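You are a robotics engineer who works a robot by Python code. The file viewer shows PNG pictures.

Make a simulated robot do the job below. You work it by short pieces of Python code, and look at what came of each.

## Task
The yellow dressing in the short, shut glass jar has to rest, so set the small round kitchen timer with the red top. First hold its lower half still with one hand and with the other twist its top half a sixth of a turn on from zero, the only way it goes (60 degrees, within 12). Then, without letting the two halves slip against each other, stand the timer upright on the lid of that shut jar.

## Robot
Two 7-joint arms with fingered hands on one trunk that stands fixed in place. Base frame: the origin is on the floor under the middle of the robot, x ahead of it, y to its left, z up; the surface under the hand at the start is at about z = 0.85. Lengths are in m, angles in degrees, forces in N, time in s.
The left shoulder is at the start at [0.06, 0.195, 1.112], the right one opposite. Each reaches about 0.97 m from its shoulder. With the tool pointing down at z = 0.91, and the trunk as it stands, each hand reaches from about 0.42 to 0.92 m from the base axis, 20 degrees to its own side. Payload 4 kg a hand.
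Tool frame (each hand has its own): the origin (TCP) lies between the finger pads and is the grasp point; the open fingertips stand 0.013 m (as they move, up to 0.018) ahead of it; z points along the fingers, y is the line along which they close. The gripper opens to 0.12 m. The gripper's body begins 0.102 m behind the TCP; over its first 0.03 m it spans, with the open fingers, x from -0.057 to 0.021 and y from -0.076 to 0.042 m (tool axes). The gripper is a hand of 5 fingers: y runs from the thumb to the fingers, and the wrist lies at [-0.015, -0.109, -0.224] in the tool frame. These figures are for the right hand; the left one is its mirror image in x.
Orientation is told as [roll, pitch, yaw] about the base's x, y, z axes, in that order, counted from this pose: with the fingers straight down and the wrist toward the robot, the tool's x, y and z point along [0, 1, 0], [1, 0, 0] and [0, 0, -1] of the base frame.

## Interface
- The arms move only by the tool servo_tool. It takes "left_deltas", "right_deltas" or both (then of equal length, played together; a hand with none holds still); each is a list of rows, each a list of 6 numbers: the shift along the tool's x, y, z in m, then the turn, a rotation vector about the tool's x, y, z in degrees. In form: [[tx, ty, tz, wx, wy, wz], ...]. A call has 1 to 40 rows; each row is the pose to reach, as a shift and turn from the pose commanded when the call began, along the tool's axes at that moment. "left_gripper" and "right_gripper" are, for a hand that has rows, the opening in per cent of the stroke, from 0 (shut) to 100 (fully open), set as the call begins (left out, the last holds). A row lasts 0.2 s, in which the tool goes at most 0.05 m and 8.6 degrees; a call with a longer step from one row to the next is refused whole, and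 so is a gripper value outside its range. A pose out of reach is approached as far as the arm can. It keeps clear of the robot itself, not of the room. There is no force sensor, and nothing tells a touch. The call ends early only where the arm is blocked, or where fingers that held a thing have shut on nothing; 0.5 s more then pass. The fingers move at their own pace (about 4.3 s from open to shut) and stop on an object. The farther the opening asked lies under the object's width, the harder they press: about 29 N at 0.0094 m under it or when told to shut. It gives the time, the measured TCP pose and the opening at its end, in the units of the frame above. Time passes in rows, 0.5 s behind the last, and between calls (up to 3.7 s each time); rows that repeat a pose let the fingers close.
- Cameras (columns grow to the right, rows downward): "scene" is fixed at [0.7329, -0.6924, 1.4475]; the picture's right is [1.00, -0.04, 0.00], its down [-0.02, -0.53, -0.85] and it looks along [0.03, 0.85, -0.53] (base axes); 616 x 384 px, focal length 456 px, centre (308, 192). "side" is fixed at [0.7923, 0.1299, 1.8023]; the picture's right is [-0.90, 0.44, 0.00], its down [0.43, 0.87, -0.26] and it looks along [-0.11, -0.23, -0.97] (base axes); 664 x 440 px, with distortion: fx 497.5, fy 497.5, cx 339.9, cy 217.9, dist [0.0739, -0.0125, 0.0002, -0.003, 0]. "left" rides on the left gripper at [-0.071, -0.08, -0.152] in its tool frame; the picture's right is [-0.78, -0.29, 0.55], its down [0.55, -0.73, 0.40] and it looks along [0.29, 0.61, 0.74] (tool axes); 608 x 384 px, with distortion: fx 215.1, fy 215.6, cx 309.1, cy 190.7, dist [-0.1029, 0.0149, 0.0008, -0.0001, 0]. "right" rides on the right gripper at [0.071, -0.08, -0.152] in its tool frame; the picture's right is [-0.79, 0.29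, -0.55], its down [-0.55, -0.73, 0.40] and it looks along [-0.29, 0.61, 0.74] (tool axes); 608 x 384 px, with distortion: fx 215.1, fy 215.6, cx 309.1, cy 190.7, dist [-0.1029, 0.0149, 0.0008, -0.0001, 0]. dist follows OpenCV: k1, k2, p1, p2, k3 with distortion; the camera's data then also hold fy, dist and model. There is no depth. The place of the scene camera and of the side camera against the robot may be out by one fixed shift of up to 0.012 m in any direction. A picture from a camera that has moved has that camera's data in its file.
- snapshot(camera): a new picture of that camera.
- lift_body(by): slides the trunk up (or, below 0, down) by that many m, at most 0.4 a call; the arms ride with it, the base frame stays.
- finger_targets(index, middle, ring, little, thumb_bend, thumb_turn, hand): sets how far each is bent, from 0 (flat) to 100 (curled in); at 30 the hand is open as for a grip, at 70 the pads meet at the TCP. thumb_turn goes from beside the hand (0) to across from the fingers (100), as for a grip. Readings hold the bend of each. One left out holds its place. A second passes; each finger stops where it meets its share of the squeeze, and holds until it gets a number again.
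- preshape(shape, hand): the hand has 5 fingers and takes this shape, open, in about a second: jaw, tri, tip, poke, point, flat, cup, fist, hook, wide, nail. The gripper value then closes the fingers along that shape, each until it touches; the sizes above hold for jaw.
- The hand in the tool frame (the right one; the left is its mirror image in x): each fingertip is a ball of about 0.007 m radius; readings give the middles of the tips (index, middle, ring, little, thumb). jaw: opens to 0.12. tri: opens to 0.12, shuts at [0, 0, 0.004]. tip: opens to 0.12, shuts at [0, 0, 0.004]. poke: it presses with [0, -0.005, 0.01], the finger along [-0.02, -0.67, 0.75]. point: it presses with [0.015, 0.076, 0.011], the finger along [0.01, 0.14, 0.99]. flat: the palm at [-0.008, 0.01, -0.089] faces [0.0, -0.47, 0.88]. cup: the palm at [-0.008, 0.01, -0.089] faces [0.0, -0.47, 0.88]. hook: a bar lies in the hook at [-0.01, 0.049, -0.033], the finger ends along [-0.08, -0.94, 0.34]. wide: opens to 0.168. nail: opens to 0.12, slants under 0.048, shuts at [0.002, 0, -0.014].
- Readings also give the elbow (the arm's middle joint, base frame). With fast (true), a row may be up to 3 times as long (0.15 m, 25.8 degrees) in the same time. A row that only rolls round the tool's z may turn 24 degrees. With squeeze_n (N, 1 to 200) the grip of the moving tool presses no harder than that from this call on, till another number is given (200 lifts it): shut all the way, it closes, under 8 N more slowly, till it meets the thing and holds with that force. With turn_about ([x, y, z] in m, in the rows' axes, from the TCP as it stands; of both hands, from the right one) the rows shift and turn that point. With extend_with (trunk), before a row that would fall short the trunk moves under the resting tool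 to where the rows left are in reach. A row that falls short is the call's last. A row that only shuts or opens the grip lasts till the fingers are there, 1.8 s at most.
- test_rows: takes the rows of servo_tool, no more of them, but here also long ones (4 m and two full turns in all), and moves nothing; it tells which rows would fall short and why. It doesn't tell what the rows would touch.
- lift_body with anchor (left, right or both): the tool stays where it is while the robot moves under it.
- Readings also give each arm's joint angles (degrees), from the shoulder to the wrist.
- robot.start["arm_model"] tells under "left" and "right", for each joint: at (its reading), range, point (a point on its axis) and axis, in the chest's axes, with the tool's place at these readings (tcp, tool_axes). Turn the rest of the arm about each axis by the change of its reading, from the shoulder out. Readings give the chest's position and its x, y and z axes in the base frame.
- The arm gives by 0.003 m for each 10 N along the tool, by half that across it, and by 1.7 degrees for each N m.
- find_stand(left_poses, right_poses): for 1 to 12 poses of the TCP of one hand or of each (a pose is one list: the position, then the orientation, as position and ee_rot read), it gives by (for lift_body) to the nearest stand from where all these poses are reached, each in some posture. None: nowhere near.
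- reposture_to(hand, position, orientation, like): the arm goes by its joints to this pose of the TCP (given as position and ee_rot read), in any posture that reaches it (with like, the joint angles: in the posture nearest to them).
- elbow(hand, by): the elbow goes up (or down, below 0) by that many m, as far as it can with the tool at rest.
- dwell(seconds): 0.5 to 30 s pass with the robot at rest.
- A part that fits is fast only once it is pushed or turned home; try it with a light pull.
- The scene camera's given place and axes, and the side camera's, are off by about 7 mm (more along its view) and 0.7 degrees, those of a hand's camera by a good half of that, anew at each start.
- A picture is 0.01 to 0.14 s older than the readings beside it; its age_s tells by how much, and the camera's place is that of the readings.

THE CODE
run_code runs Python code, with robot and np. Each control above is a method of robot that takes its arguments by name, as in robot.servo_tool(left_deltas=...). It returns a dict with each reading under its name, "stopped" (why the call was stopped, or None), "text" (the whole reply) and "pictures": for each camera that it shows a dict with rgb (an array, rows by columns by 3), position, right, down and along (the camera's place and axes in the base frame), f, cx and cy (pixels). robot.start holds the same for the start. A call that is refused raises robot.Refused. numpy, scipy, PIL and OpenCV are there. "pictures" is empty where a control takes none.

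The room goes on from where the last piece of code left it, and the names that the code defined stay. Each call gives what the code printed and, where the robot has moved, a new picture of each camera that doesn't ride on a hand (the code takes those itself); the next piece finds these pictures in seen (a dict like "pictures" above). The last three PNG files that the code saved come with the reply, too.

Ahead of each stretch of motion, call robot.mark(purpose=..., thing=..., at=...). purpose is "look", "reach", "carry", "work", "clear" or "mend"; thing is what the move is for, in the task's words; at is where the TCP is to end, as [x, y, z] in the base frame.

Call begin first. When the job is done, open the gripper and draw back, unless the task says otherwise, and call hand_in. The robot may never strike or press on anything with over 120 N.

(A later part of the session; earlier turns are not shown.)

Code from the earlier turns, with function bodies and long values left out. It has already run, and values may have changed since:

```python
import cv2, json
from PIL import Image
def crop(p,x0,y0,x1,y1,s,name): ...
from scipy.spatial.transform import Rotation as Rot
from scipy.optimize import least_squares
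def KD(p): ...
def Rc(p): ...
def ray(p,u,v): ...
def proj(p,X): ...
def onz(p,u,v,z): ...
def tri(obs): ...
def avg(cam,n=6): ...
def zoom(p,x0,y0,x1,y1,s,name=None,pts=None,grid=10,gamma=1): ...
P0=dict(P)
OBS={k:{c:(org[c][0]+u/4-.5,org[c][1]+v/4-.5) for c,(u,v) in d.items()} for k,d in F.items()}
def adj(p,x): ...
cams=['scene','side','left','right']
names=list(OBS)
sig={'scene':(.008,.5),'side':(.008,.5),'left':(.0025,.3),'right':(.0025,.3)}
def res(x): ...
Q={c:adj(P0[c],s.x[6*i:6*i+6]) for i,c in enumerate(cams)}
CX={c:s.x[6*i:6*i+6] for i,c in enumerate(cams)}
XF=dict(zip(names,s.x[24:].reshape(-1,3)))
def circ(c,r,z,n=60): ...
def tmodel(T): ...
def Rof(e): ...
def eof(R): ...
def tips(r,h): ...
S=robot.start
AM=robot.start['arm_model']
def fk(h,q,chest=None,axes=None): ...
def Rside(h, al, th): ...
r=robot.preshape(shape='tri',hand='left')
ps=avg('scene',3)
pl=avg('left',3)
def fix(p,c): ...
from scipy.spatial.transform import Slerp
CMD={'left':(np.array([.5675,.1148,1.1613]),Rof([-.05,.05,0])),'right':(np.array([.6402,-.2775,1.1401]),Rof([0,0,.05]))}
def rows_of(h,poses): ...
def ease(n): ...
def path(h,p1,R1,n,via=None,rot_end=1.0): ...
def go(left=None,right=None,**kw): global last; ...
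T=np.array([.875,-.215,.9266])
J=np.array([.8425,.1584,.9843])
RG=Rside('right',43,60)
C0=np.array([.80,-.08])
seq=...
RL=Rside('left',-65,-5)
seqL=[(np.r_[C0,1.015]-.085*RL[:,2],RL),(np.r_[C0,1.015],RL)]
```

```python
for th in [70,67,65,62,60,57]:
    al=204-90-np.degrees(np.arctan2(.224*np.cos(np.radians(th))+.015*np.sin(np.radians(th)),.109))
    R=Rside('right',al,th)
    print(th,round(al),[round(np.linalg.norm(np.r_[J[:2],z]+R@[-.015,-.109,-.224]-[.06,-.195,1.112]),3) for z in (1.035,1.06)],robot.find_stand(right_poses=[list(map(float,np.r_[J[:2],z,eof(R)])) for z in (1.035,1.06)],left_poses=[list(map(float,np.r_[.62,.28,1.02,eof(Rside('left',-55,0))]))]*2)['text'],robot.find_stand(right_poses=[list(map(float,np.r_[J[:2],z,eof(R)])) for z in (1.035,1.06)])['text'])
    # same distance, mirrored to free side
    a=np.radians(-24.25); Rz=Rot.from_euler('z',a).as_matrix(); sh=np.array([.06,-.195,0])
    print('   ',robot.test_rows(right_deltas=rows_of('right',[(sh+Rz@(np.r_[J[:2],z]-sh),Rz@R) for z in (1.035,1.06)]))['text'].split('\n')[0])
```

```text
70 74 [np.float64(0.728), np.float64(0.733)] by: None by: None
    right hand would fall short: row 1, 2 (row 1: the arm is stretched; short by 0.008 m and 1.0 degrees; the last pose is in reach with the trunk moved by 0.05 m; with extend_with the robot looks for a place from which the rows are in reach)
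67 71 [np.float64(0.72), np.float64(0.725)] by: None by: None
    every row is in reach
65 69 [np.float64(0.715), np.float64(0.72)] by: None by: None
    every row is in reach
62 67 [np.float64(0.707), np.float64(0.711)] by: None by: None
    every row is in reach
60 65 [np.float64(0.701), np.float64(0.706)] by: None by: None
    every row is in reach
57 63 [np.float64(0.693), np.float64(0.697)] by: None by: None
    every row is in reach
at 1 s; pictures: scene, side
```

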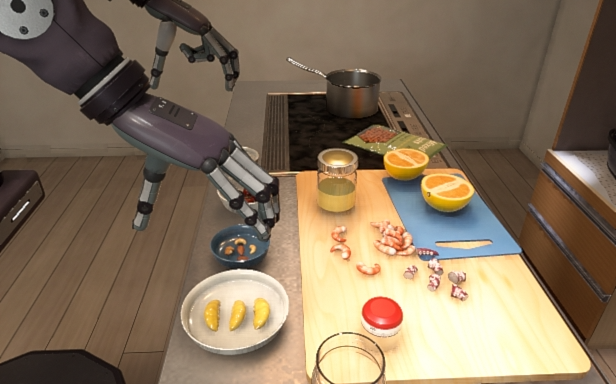

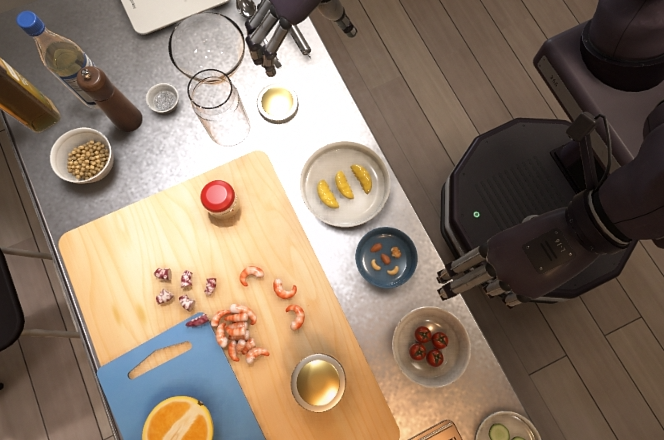

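```python
def seg(a,b,r0,r1=None,n=5):
    r1=r0 if r1 is None else r1
    return [np.r_[np.array(a)*(1-t)+np.array(b)*t,r0*(1-t)+r1*t] for t in np.linspace(0,1,n)]
def handsph(h,p,R,w=.09):
    y=w/2+.007; L=[]
    L+=seg([0,-y,.003],[0,-(y+.042)/2-.002,-.05],.007,.01)+seg([0,-(y+.042)/2-.002,-.055],[0,-.042,-.1],.012,.016)
    for x,xb in((.009,.013),(-.009,-.009)):
        L+=seg([x,y,.005],[x,y+.01,-.013],.007,.008)+seg([x,y+.01,-.013],[x,y+.01,-.036],.008,.009)+seg([x,y+.01,-.036],[xb,.03,-.085],.009,.011)
    for x,z in((-.028,-.038),(-.045,-.049)):
        L+=seg([x,.03,-.085],[x,.035,z],.01,.008)+seg([x,.035,z],[x+.003,.003,z],.008)+seg([x+.003,.003,z],[x+.005,-.012,z-.02],.007)
    for x in(.005,-.017,-.04): L+=seg([x,.02,-.092],[x*.8,-.045,-.128],.018,.02)
    L+=seg([-.015,-.06,-.158],[-.015,-.109,-.224],.04,.055)
    L+=seg([.074,-.086,-.159],[.079,-.097,-.173],.018)+seg([.075,-.09,-.165],[.02,-.065,-.16],.01)
    L=np.array(L)
    if h=='left': L[:,0]*=-1
    L[:,:3]=L[:,:3]@R.T+p; return L
def dcyl(L,c,r,top):
    dr=np.linalg.norm(L[:,:2]-c[:2],axis=1)-r; dz=L[:,2]-top
    return (np.where((dr<0)&(dz<0),np.maximum(dr,dz),np.hypot(np.maximum(dr,0),np.maximum(dz,0)))-L[:,3]).min()
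def dhh(A,B): return (np.linalg.norm(A[:,None,:3]-B[None,:,:3],axis=2)-A[:,None,3]-B[None,:,3]).min()
G=np.array([.803,-.366])
RG=Rside('right',43,60)
off=RG@np.array([0,0,.004])
pre=np.r_[T[:2]-off[:2],.957]
RL=Rside('left',-62,-5)
LW=np.r_[C0,1.015]-.09*np.r_[RL[:2,2],0]
n=16
pr=path('right',pre,RG,n,via=[[.86,-.21,1.12]],rot_end=.9)
pl_=path('left',LW,RL,n,via=[[.68,.13,1.08]],rot_end=1)
for (a,Ra),(b,Rb) in zip(pr,pl_):
    A=handsph('right',a,Ra,.11);B=handsph('left',b,Rb,.11)
    print(a,b,'glass %.3f timer %.3f jar %.3f hh %.3f lowL %.3f'%(dcyl(A,G,.046,1.01),dcyl(A,T,.031,.927),dcyl(B,J,.047,.986),dhh(A,B),(B[:,2]-B[:,3]).min()))
for h,pp in(('right',pr),('left',pl_)):
    print(max(np.degrees(Rot.from_matrix(a[1].T@b[1]).magnitude()) for a,b in zip(pp[:-1],pp[1:])))
for al in range(90,10,-10):
    R=Rside('right',al,60); print(al,dhh(handsph('right',np.r_[C0,1.0515],R,.062),handsph('left',np.r_[C0,1.017],RL,.062)))
print(dcyl(handsph('right',np.r_[pre[:2],.9145],RG),G,.046,1.01))
```

```text
[ 0.6528 -0.2736  1.1388] [0.574  0.1156 1.1566] glass 0.138 timer 0.241 jar 0.225 hh 0.217 lowL 1.145
[ 0.6707 -0.2682  1.1365] [0.5835 0.1162 1.1497] glass 0.131 timer 0.231 jar 0.214 hh 0.226 lowL 1.138
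[ 0.6922 -0.2617  1.1328] [0.5952 0.1163 1.1411] glass 0.124 timer 0.218 jar 0.200 hh 0.237 lowL 1.128
[ 0.7159 -0.2546  1.1274] [0.6088 0.1153 1.1311] glass 0.117 timer 0.205 jar 0.184 hh 0.250 lowL 1.117
[ 0.7406 -0.2474  1.12  ] [0.6237 0.1128 1.1201] glass 0.111 timer 0.192 jar 0.166 hh 0.264 lowL 1.105
[ 0.7649 -0.2404  1.1103] [0.6394 0.1085 1.1084] glass 0.104 timer 0.178 jar 0.148 hh 0.278 lowL 1.093
[ 0.7878 -0.234   1.0984] [0.6554 0.102  1.0963] glass 0.099 timer 0.163 jar 0.130 hh 0.291 lowL 1.081
[ 0.8084 -0.2285  1.0843] [0.6714 0.0935 1.0841] glass 0.094 timer 0.147 jar 0.113 hh 0.282 lowL 1.068
[ 0.8263 -0.2239  1.0682] [0.6868 0.083  1.0721] glass 0.088 timer 0.130 jar 0.098 hh 0.271 lowL 1.057
[ 0.841  -0.2205  1.0506] [0.7015 0.0707 1.0606] glass 0.072 timer 0.112 jar 0.083 hh 0.256 lowL 1.038
[ 0.8525 -0.2181  1.0321] [0.715  0.0574 1.0499] glass 0.056 timer 0.094 jar 0.070 hh 0.241 lowL 1.019
[ 0.861  -0.2166  1.0135] [0.7272 0.0434 1.0402] glass 0.044 timer 0.076 jar 0.059 hh 0.226 lowL 1.001
[ 0.8669 -0.2159  0.9957] [0.7378 0.0297 1.0316] glass 0.035 timer 0.059 jar 0.049 hh 0.211 lowL 0.983
[ 0.8705 -0.2158  0.9796] [0.7466 0.0172 1.0244] glass 0.028 timer 0.046 jar 0.045 hh 0.191 lowL 0.958
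[ 0.8726 -0.2161  0.9664] [0.7533 0.0067 1.0188] glass 0.023 timer 0.036 jar 0.046 hh 0.177 lowL 0.939
[ 0.8735 -0.2164  0.957 ] [ 0.7579 -0.0008  1.015 ] glass 0.020 timer 0.031 jar 0.048 hh 0.166 lowL 0.926
5.072375394089716
8.088310030389025
90 0.011461276902985613
80 0.013646930783071488
70 0.0169355745189944
60 0.021092649896114486
50 0.02574249152629493
40 0.03061335561390552
30 0.03526689699120128
20 0.03002960925155398
0.01988653089881665
at 1 s; pictures: none, as the robot has not moved
```

```python
RG=Rside('right',37,60)
off=RG@np.array([0,0,.004])
pre=np.r_[T[:2]-off[:2],.957]
RL=Rside('left',-64,-3)
LW=np.r_[C0,1.03]-.09*np.r_[RL[:2,2],0]
n=16
pr=path('right',pre,RG,n,via=[[.865,-.20,1.12]],rot_end=.9)
pl_=path('left',LW,RL,n,via=[[.67,.11,1.09]])
t=robot.test_rows(left_deltas=rows_of('left',pl_),right_deltas=rows_of('right',pr))['text']; print(t)
if 'short' not in t:
    robot.mark(purpose='reach',thing='kitchen timer',at=[float(pre[0]),float(pre[1]),.9145])
    robot.preshape(shape='tri',hand='right')
    r=go(left=pl_,right=pr,left_gripper=80,right_gripper=75)
    # corrections of the hand cameras, kept in the tool frame
    CT={h:(Rof(S[h+'_ee_rot']).T@CX[h][:3],Rof(S[h+'_ee_rot']).T@CX[h][3:]) for h in('left','right')}
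    def shots(n=4):
        o={}
        for c in cams:
            p=avg(c,n)
            if c in CT:
                R=Rof(last[c+'_ee_rot']); o[c]=adj(p,np.r_[R@CT[c][0],R@CT[c][1]])
            else: o[c]=adj(p,CX[c])
            o[c]['raw']=p
        return o
    def zat(p,X,half,s,**k):
        u,v=proj(p,X)[0]; H,W=p['rgb'].shape[:2]
        x0=int(np.clip(u-half,0,W-2*half)); y0=int(np.clip(v-half,0,H-2*half))
        return zoom(p,x0,y0,x0+2*half,y0+2*half,s,**k)
    Q1=shots(); r1=r
    m=np.vstack([tmodel(XF['top']),tips(r,'right')]); c=T-[0,0,.01]
    ims=[zat(Q1['left'],c,50,8,pts=m),zat(Q1['right'],c,80,5,pts=m),zat(Q1['scene'],c,50,8,pts=m),zat(Q1['side'],c,50,8,pts=m)]
    Image.fromarray(np.vstack([np.hstack(ims[:2]),np.hstack(ims[2:])])).save('a.png')
    Image.fromarray(np.vstack([zoom(Q1['left'],0,0,608,384,2,grid=40),zoom(Q1['right'],0,0,608,384,2,grid=40)])).save('b.png')
```

```text
every row is in reach
left fingertips at the last pose, as now bent (base frame): [[0.821, 0.027, 1.041], [0.821, 0.026, 1.023], [0.723, 0.049, 1.004], [0.72, 0.054, 0.99], [0.699, -0.029, 1.031]]
right fingertips at the last pose, as now bent (base frame): [[0.919, -0.266, 0.957], [0.907, -0.274, 0.948], [0.894, -0.286, 0.944], [0.877, -0.3, 0.952], [0.833, -0.162, 0.956]]
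stopped None t 6.5 chest [0.003, 0.0001, 1.1111]
left [0.7583, 0.0015, 1.0316] [-93.1, 0.1, 26.1] err [-0.0023  0.0007  0.0016] [-0.13  0.05  0.1 ] w 0.0967 [1.5, 51.4, 10.9, 105.3, -23.0, -58.4, 75.0] [0.3621, 0.2652, 1.2908]
right [0.8711, -0.2159, 0.9575] [29.8, 0.1, -52.9] err [-0.0023  0.0003  0.0005] [-0.04  0.22  0.1 ] w 0.0893 [-23.2, 62.6, -37.0, 69.1, -29.3, 15.1, 97.0] [0.3734, -0.1404, 1.2788]
at 6 s; pictures: scene, side, a.png, b.png
```

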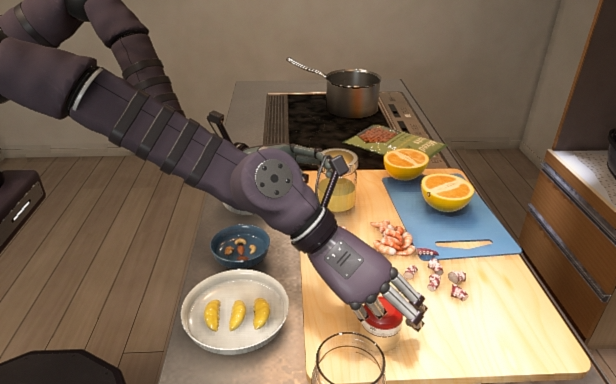

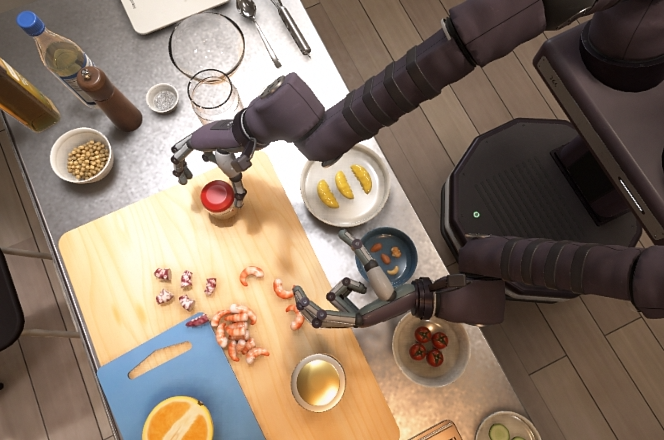

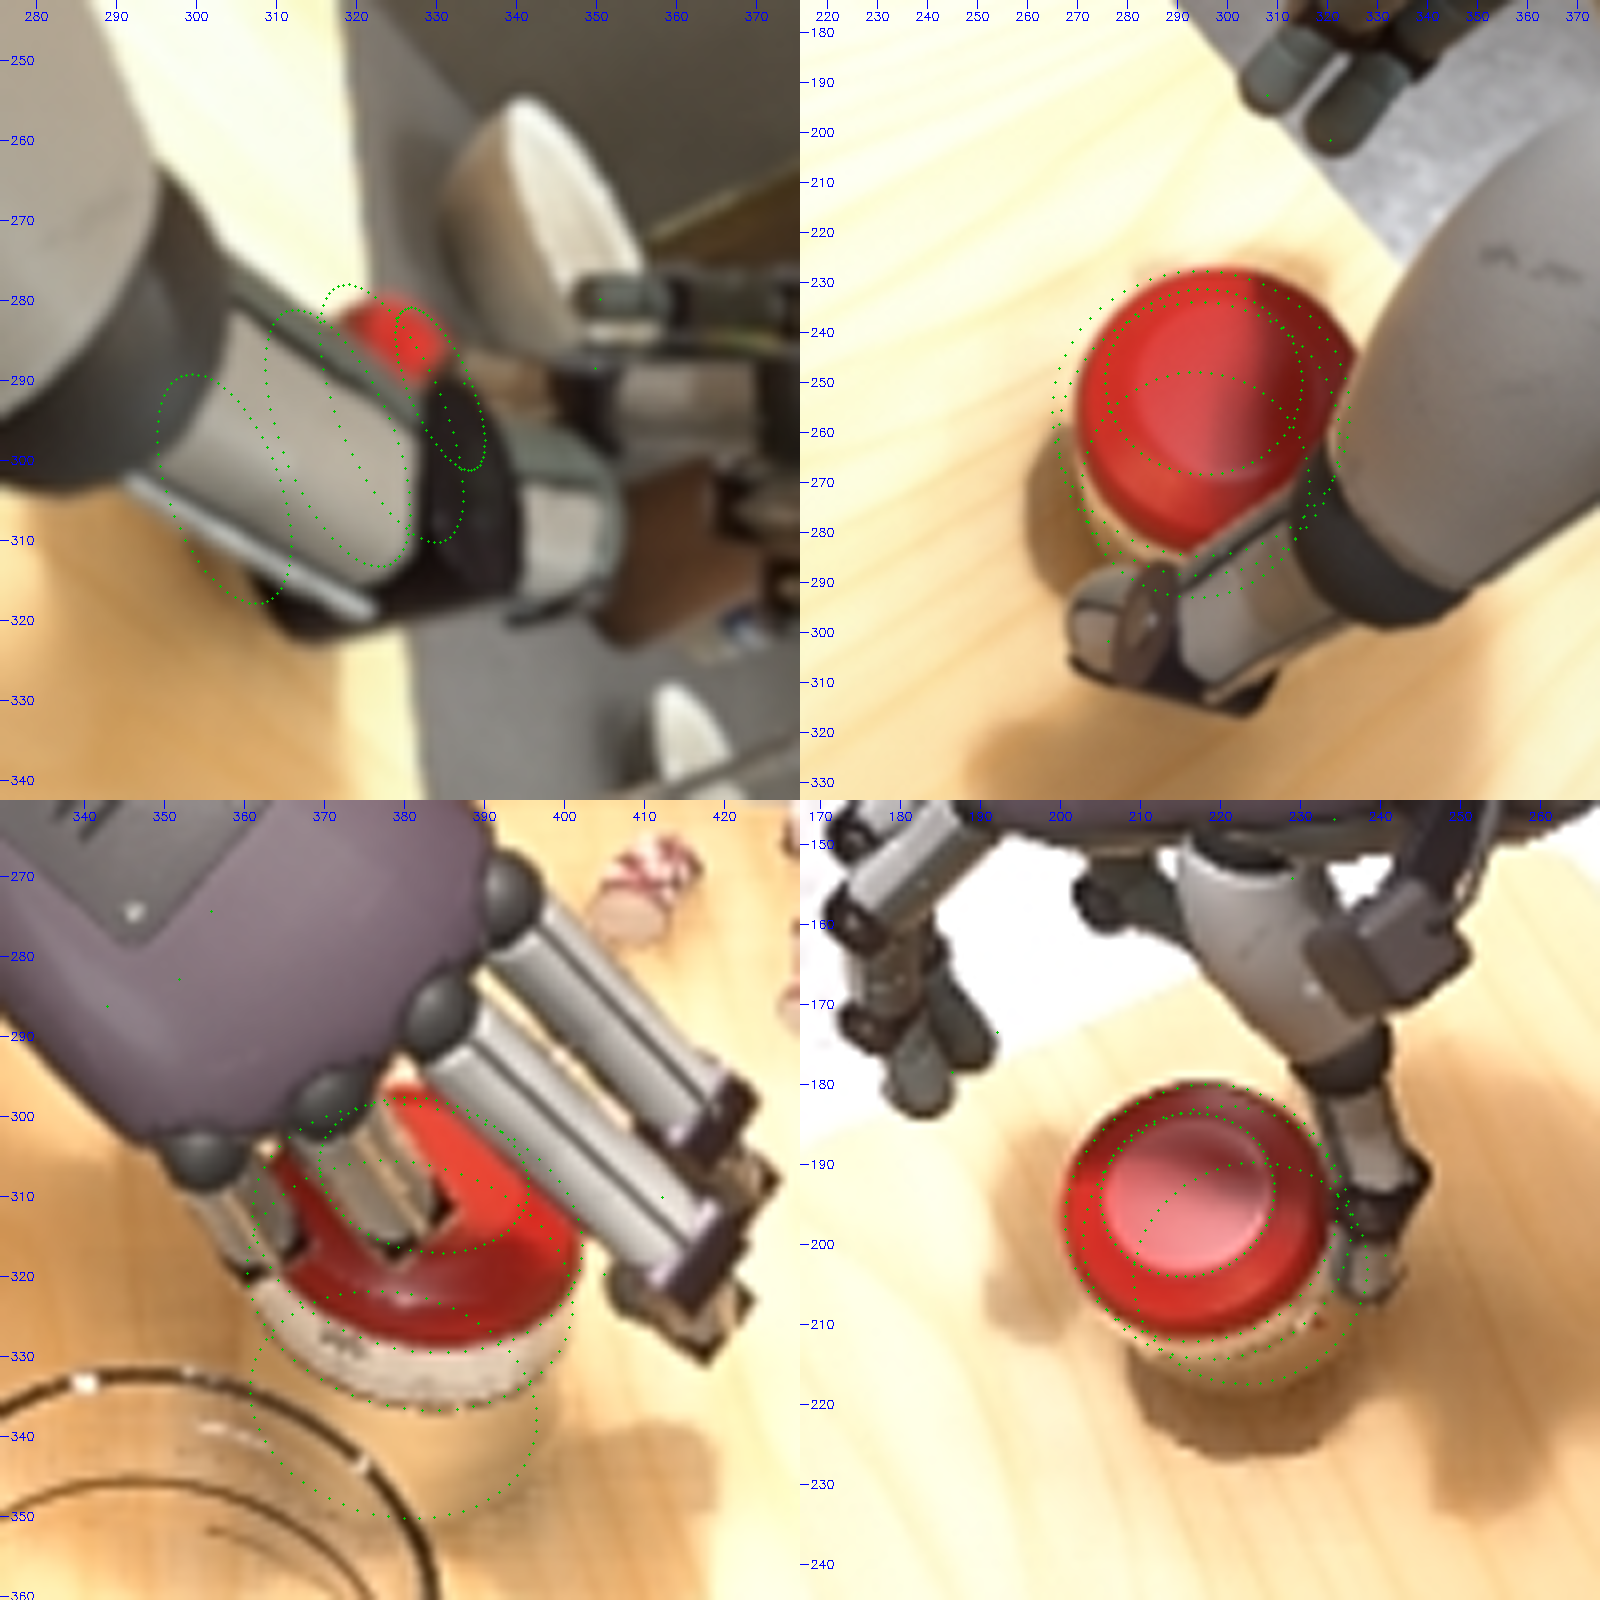

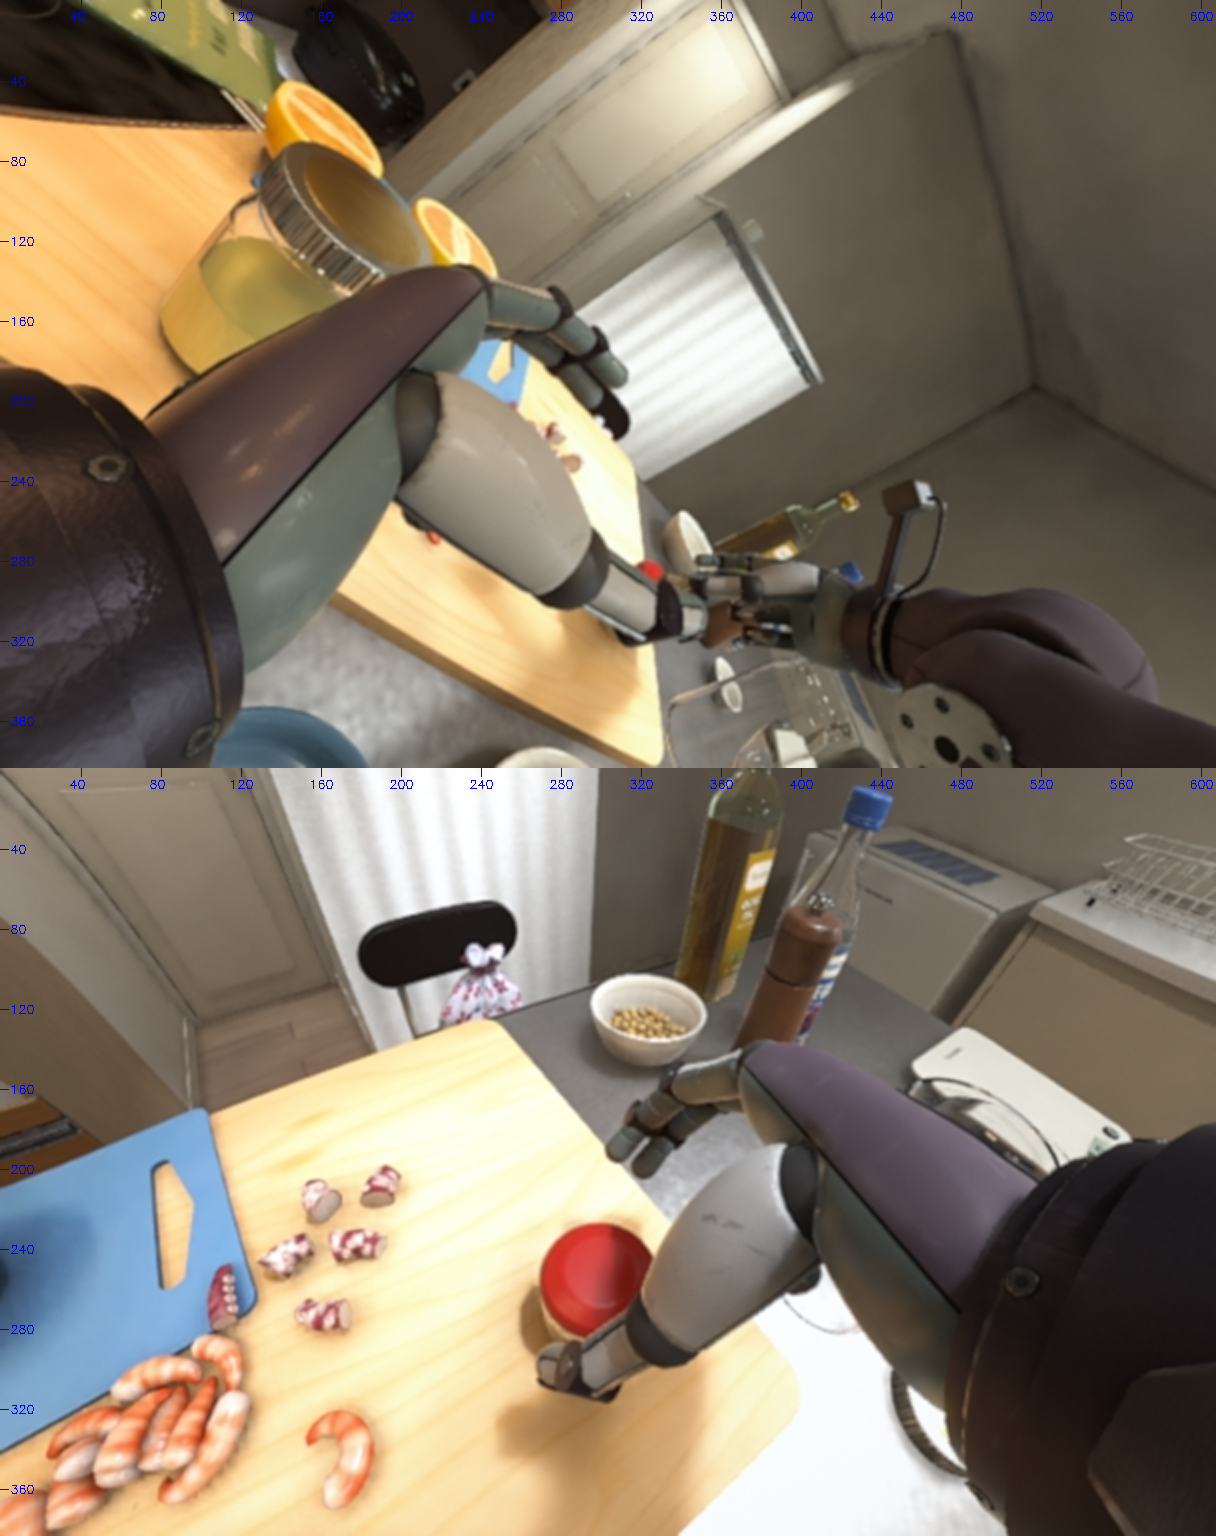

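```python
zoom(Q1['right'],60,160,360,330,6,'a.png',grid=20)
zoom(Q1['left'],110,50,370,330,6,'b.png',grid=20,gamma=.8,pts=np.vstack([circ(XF['lid'],.0445,XF['lid'][2]),XF['stem'],XF['hole'],XF['o3'],XF['o4'],tips(r1,'left')]))
zoom(Q1['side'],160,150,370,330,8,'c.png',pts=np.vstack([tips(r1,'left'),tips(r1,'right')]),gamma=.8)
print(r1['right_fingertips'],r1['left_fingertips'])
for h in('left','right'):
    R=Rof(r1[h+'_ee_rot']); print(R.T@(Q1[h]['raw']['position']-r1[h+'_position']), Rof(S[h+'_ee_rot']).T@(P0[h]['position']-S[h+'_position']))
seq=[(np.r_[C0,1.065],Rside('right',85,60)),(np.r_[C0,1.065],Rside('right',25,60)),(np.r_[.82,0,1.10],Rside('right',50,60)),(np.r_[J[:2],1.10],Rside('right',64,60)),(np.r_[J[:2],1.035],Rside('right',64,60))]
print(robot.test_rows(right_deltas=rows_of('right',seq))['text'])
```

```text
[[0.0079, 0.0515, 0.0048], [-0.009, 0.0517, 0.0055], [-0.0242, -0.0094, -0.065], [-0.0366, -0.0111, -0.0742], [0.0002, -0.0528, 0.0039]] [[-0.0078, 0.0554, 0.0057], [0.0091, 0.0551, 0.0053], [0.0237, -0.0099, -0.0651], [0.0365, -0.0117, -0.0734], [-0.0002, -0.055, 0.0037]]
[-0.0704 -0.0811 -0.1516] [-0.0717 -0.0809 -0.1532]
[ 0.0712 -0.0777 -0.1527] [ 0.0701 -0.0793 -0.1527]
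every row is in reach
right fingertips at the last pose, as now bent (base frame): [[0.892, 0.144, 1.036], [0.886, 0.13, 1.027], [0.809, 0.115, 1.08], [0.801, 0.101, 1.082], [0.795, 0.183, 1.033]]
at 6 s; pictures: scene, side, a.png, b.png, c.png
```

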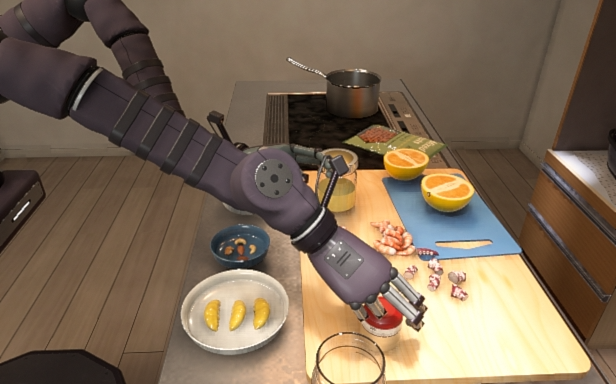

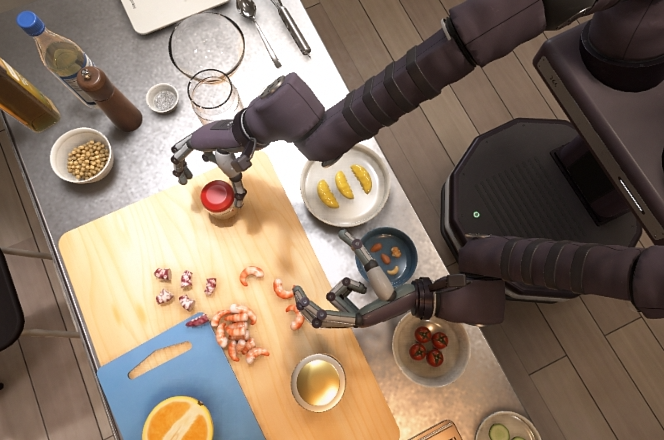

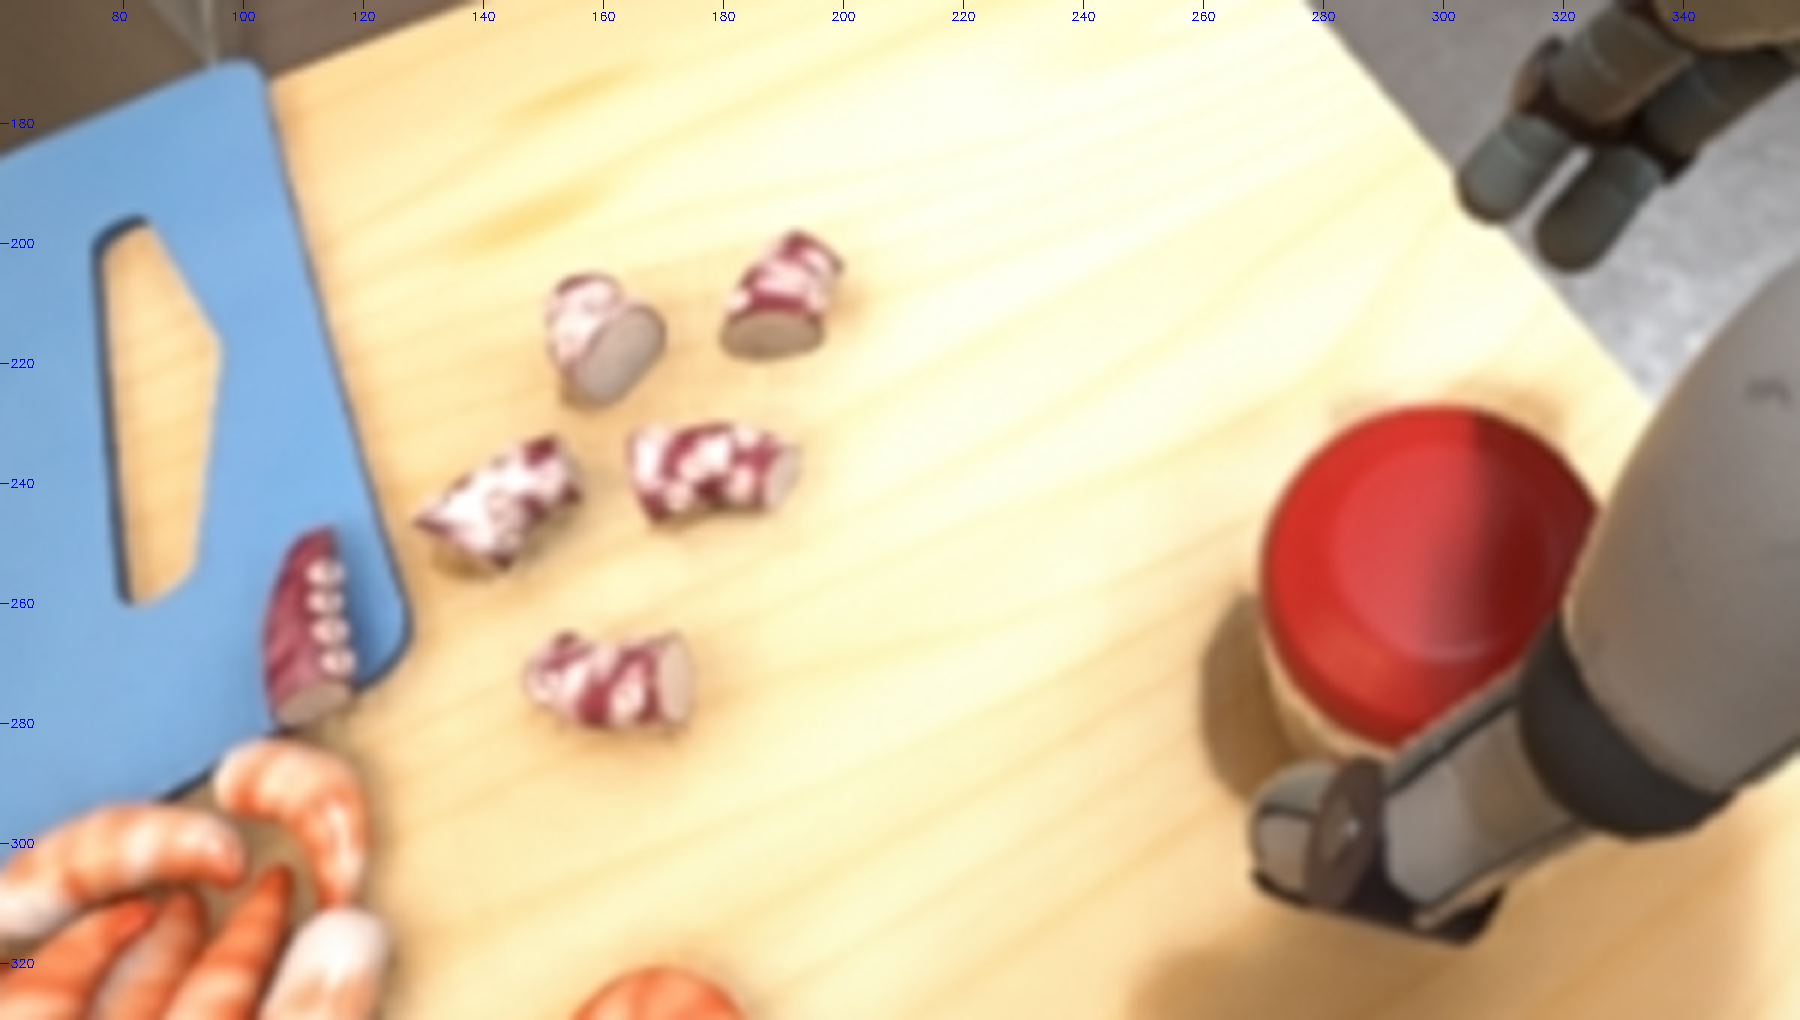

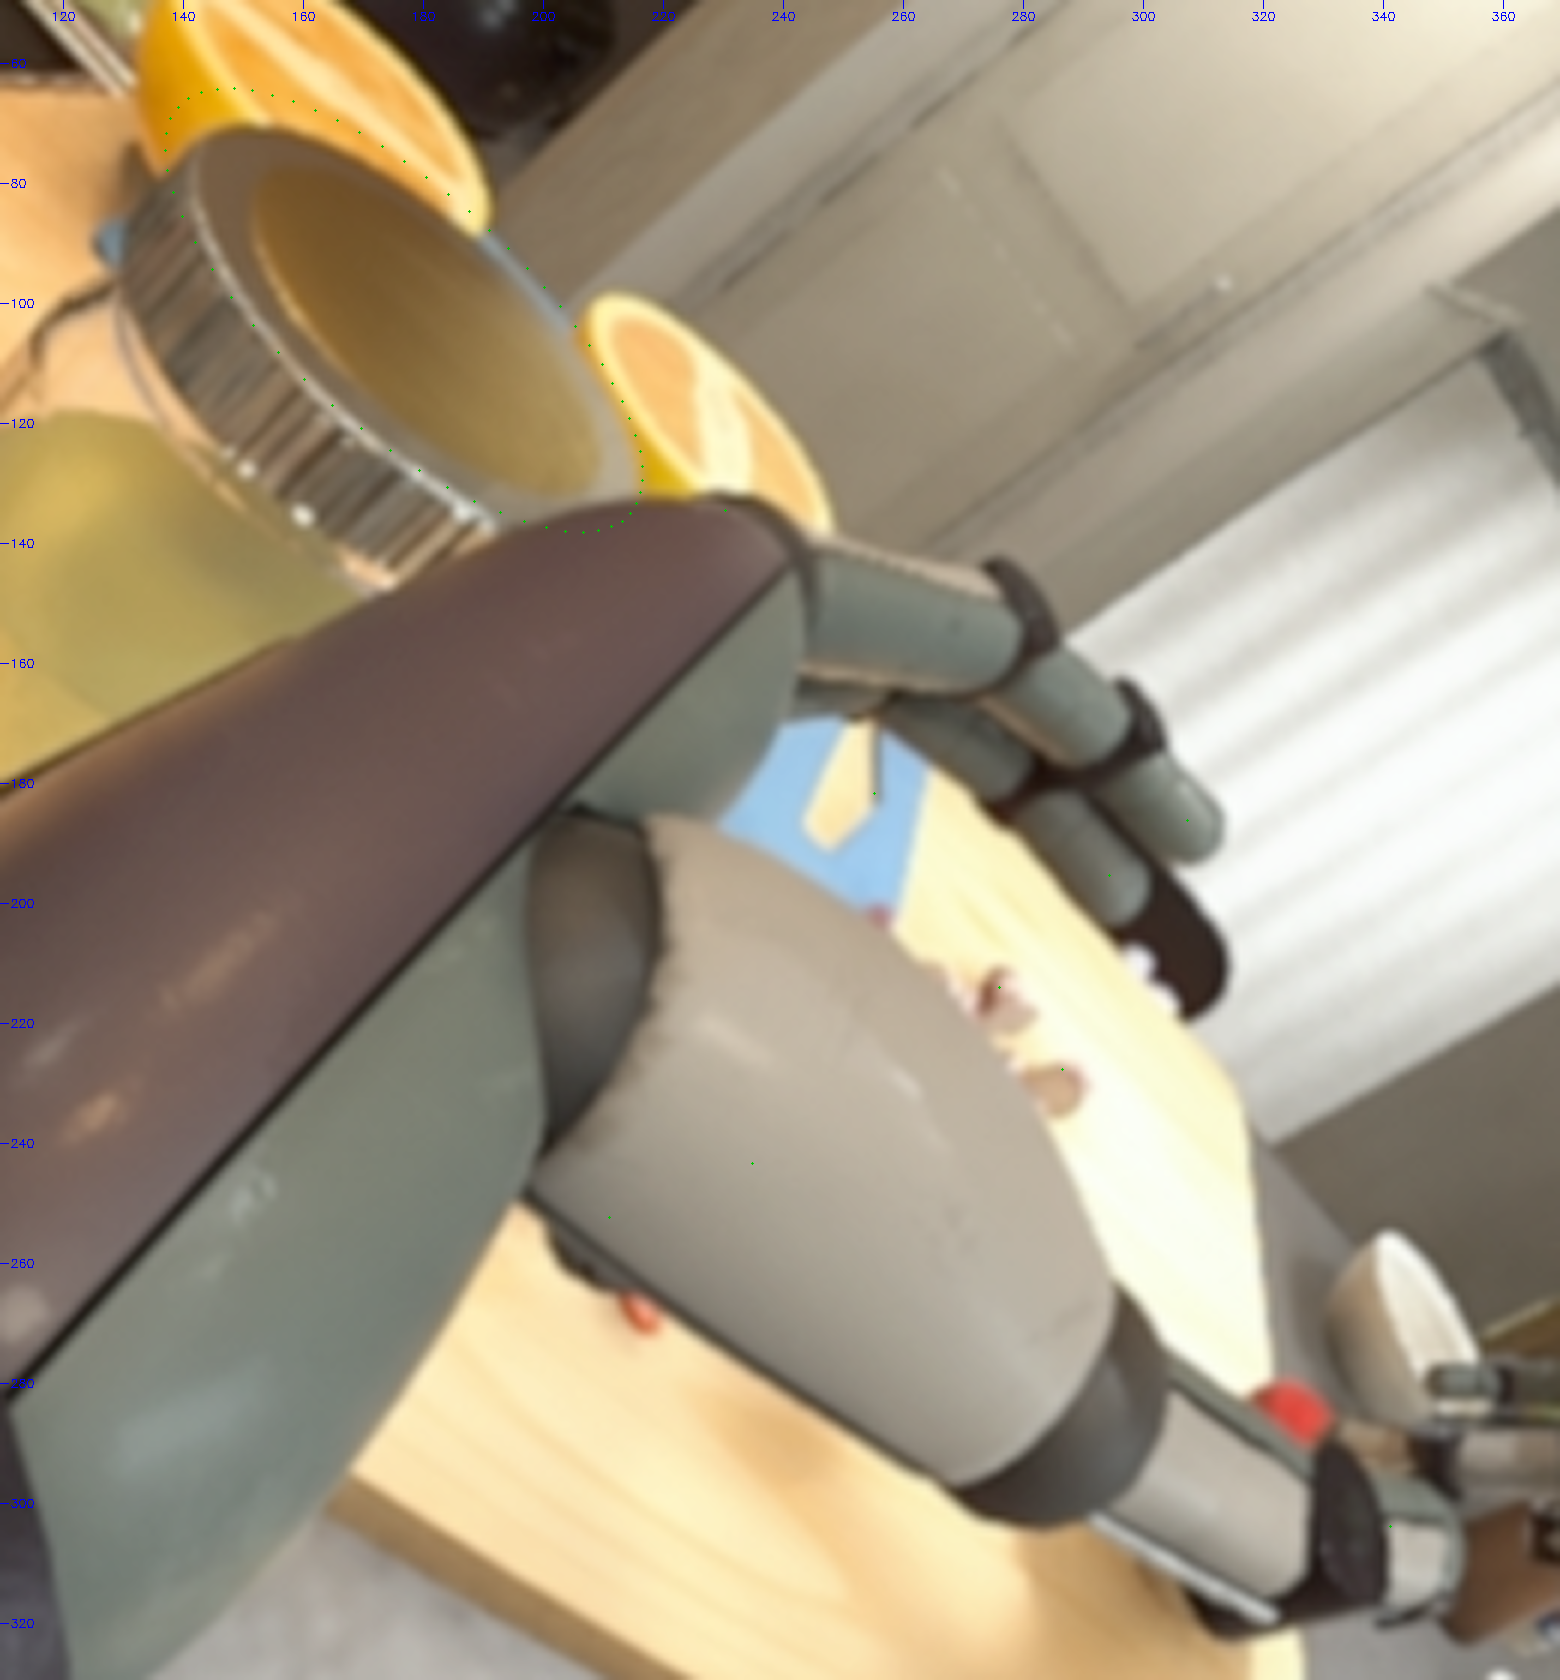

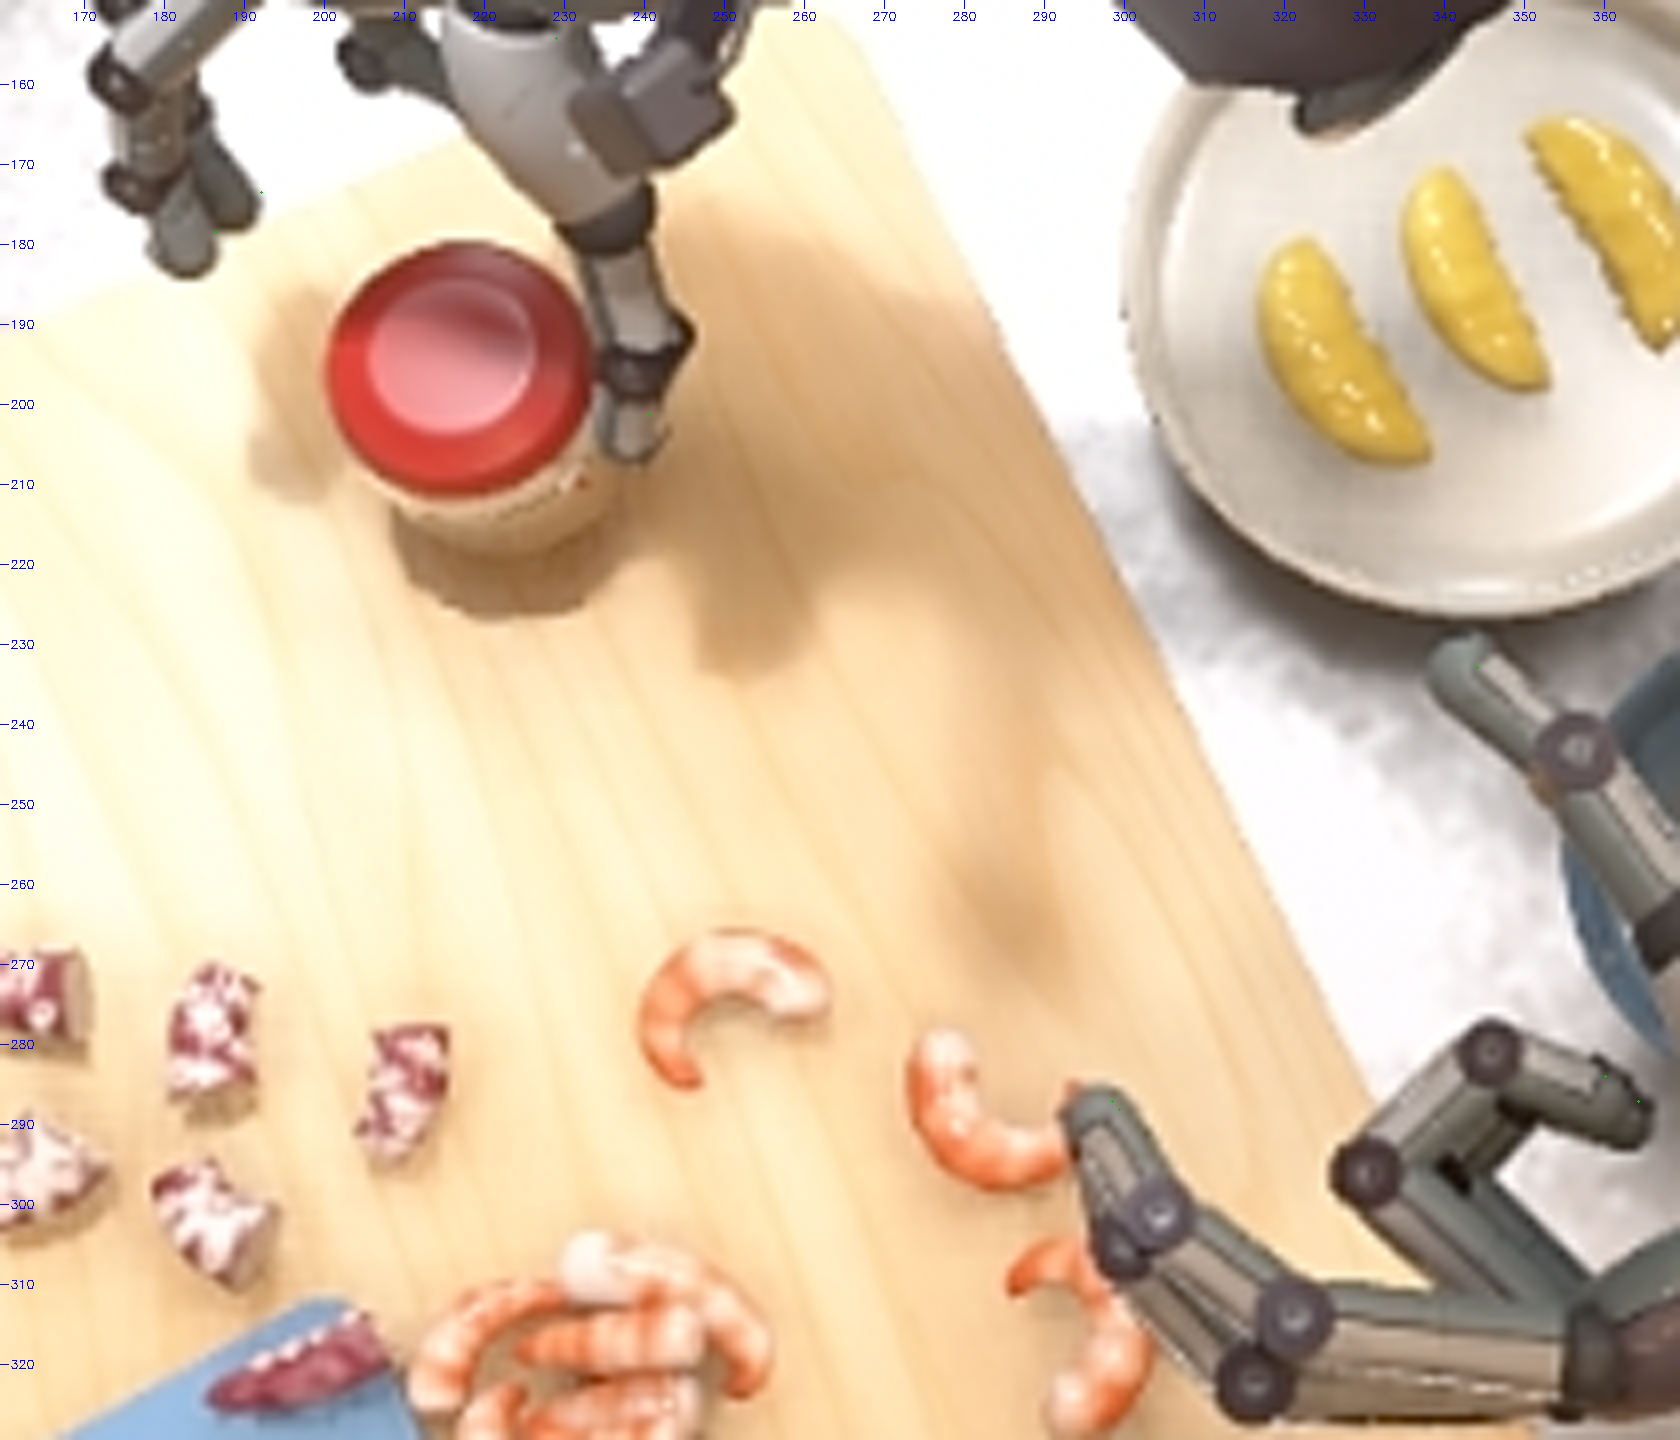

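```python
def px(x0,y0,s,u,v): return (x0+u/s-.5,y0+v/s-.5)
V={c:(c,P0[c],S) for c in cams}
V['r1']=('right',Q1['right']['raw'],r1); V['l1']=('left',Q1['left']['raw'],r1)
O2={k:dict(v) for k,v in OBS.items()}
for k,uv in dict(o1=(611,682),o2=(712,471),o3=(781,297),o4=(604,338),o5=(505,503),hole=(221,345),top=(1447,552)).items(): O2[k]['r1']=px(60,160,6,*uv)
for k,uv in dict(lid=(437,322),o4=(1005,1000),o3=(1052,1088)).items(): O2[k]['l1']=px(110,50,6,*uv)
O2['hole'].pop('scene')
tr=tips(r1,'right'); tl=tips(r1,'left'); tr0=tips(S,'right'); tl0=tips(S,'left')
TIP=[('r',tr[0],'side',px(160,150,8,184,246)),('r',tr[1],'side',px(160,150,8,230,203)),('r',tr[4],'side',px(160,150,8,630,432)),
('l',tl[4],'side',px(160,150,8,1464,670)),('l',tl[0],'side',px(160,150,8,1102,1120)),
('r',tr[0],'r1',px(60,160,6,1493,186)),('r',tr[1],'r1',px(60,160,6,1571,235)),('r',tr[4],'r1',px(60,160,6,1305,820)),
('l',tl[0],'l1',px(110,50,6,1187,826)),('l',tl[1],'l1',px(110,50,6,1113,886)),('l',tl[4],'l1',px(110,50,6,1408,1535)),
('r',tr[0],'l1',px(110,50,6,1447,1382)),
('r0',tr0[4],'scene',px(110,20,6,182,1222)),('l0',tl0[4],'scene',px(120,0,8,274,685)),('l0',tl0[0],'scene',px(120,0,8,871,699)),('r0',tr0[4],'side',px(230,0,8,975,262))]
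grp=['r','l','r0','l0']; hv=['left','right','r1','l1']
def views(x):
    o={}
    for k,(c,p,r) in V.items():
        d=x[6*cams.index(c):][:6].copy()
        if c in('left','right'):
            R=Rof(r[c+'_ee_rot']); d=np.r_[R@d[:3],R@d[3:]]+x[24+6*hv.index(k):][:6]
        o[k]=adj(p,d)
    return o
def res2(x):
    W=views(x); X=x[60:].reshape(-1,3); r=[]
    for k,Xk in zip(names,X):
        for c,uv in O2[k].items(): r+=list((proj(W[c],Xk)[0]-uv)/(.8 if c in('r1','l1') else .4))
    for g,Xt,c,uv in TIP: r+=list((proj(W[c],Xt+x[48+3*grp.index(g):][:3])[0]-uv)/1.0)
    for i,c in enumerate(cams): r+=list(x[6*i:6*i+3]/sig[c][0])+list(x[6*i+3:6*i+6]/np.radians(sig[c][1]))
    for i in range(4): r+=list(x[24+6*i:][:3]/.0008)+list(x[27+6*i:][:3]/np.radians(.1))
    r+=list(x[48:60]/.001)
    return np.array(r)
s2=least_squares(res2,np.r_[np.zeros(60),np.array([XF[k] for k in names]).ravel()],loss='soft_l1',x_scale=.01)
X2=dict(zip(names,s2.x[60:].reshape(-1,3))); W=views(s2.x)
for i,c in enumerate(cams): print(c,s2.x[6*i:][:3],np.degrees(s2.x[6*i+3:][:3]))
for k in ['top','lid','o1','o3','hole','m2','lid2']: print(k,X2[k],[np.round(proj(W[c],X2[k])[0]-uv,1) for c,uv in O2[k].items()])
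print([np.round(proj(W[c],Xt+s2.x[48+3*grp.index(g):][:3])[0]-uv,1) for g,Xt,c,uv in TIP]); print(s2.x[48:60].reshape(4,3))
print(np.sqrt(np.diag(np.linalg.inv(s2.jac.T@s2.jac)))[-3:])
def tmodel(T): return np.vstack([circ(T,.0187,T[2]),circ(T,.0305,T[2]-.008),circ(T,.0305,T[2]-.013),circ(T,.0305,T[2]-.029),circ(T,.028,T[2]-.063)])
m=tmodel(X2['top']);c=X2['top']-[0,0,.025]
ims=[zat(W['left'],c,28,14,pts=m),zat(W['r1'],c,49,8,pts=m),zat(W['scene'],c,28,14,pts=m),zat(W['side'],c,28,14,pts=m)]
Image.fromarray(np.vstack([np.hstack(ims[:2]),np.hstack(ims[2:])])).save('a.png')
```

```text
scene [ 0.0013 -0.0006 -0.0147] [-0.2611 -0.2163 -0.648 ]
side [-0.0012 -0.0032 -0.0099] [ 0.1875 -0.0371 -0.014 ]
left [0.0018 0.0023 0.0012] [ 0.4015 -0.0062 -0.1196]
right [ 0.0007 -0.0039 -0.0044] [0.0885 0.0363 0.3443]
top [ 0.8717 -0.2154  0.9277] [array([-0.3,  0.1]), array([ 0., -0.]), array([-0.5, -0.7])]
lid [0.8414 0.1558 0.9859] [array([-0.2, -0.1]), array([0.2, 0.2]), array([ 0.3, -0.1]), array([0. , 0.4])]
o1 [ 0.9541 -0.0787  0.8727] [array([ 0.3, -0.3]), array([-0. , -0.1]), array([-0. , -0.1]), array([0.3, 0.5]), array([0.3, 0.1])]
o3 [ 1.023  -0.1367  0.8738] [array([-0.4,  0.3]), array([0. , 0.1]), array([ 0.3, -0.3]), array([-0.4,  0.4]), array([ 0.3, -0.5]), array([ 1.7, -0.8])]
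hole [ 1.0818 -0.018   0.8715] [array([0.1, 0.1]), array([-0.4, -1.1]), array([0.6, 0.7])]
m2 [ 0.6381 -0.182   0.853 ] [array([-0.2,  0.1]), array([-0.1,  0.1]), array([-0.3, -0.1]), array([ 0. , -0.2])]
lid2 [ 0.6891 -0.3691  0.8624] [array([0.1, 0.1]), array([0.2, 0. ])]
[array([0.3, 0.2]), array([0.3, 0.3]), array([-0.7, -0.3]), array([0.2, 0.7]), array([-0.3, -0.7]), array([ 0.3, -0.6]), array([-0.3,  0.2]), array([0.5, 1.1]), array([ 0.8, -0.1]), array([-0.1, -0.8]), array([-1. ,  0.2]), array([-0.2, -0.1]), array([ 0.4, -0.1]), array([0. , 0.2]), array([0.5, 0.3]), array([-0. , -0.7])]
[[ 0.0016 -0.0001  0.0002]
 [-0.0003 -0.0006  0.0002]
 [-0.0002  0.0002 -0.0002]
 [-0.0003  0.0001  0.0003]]
[0.0012 0.0009 0.0015]
at 6 s; pictures: a.png
```

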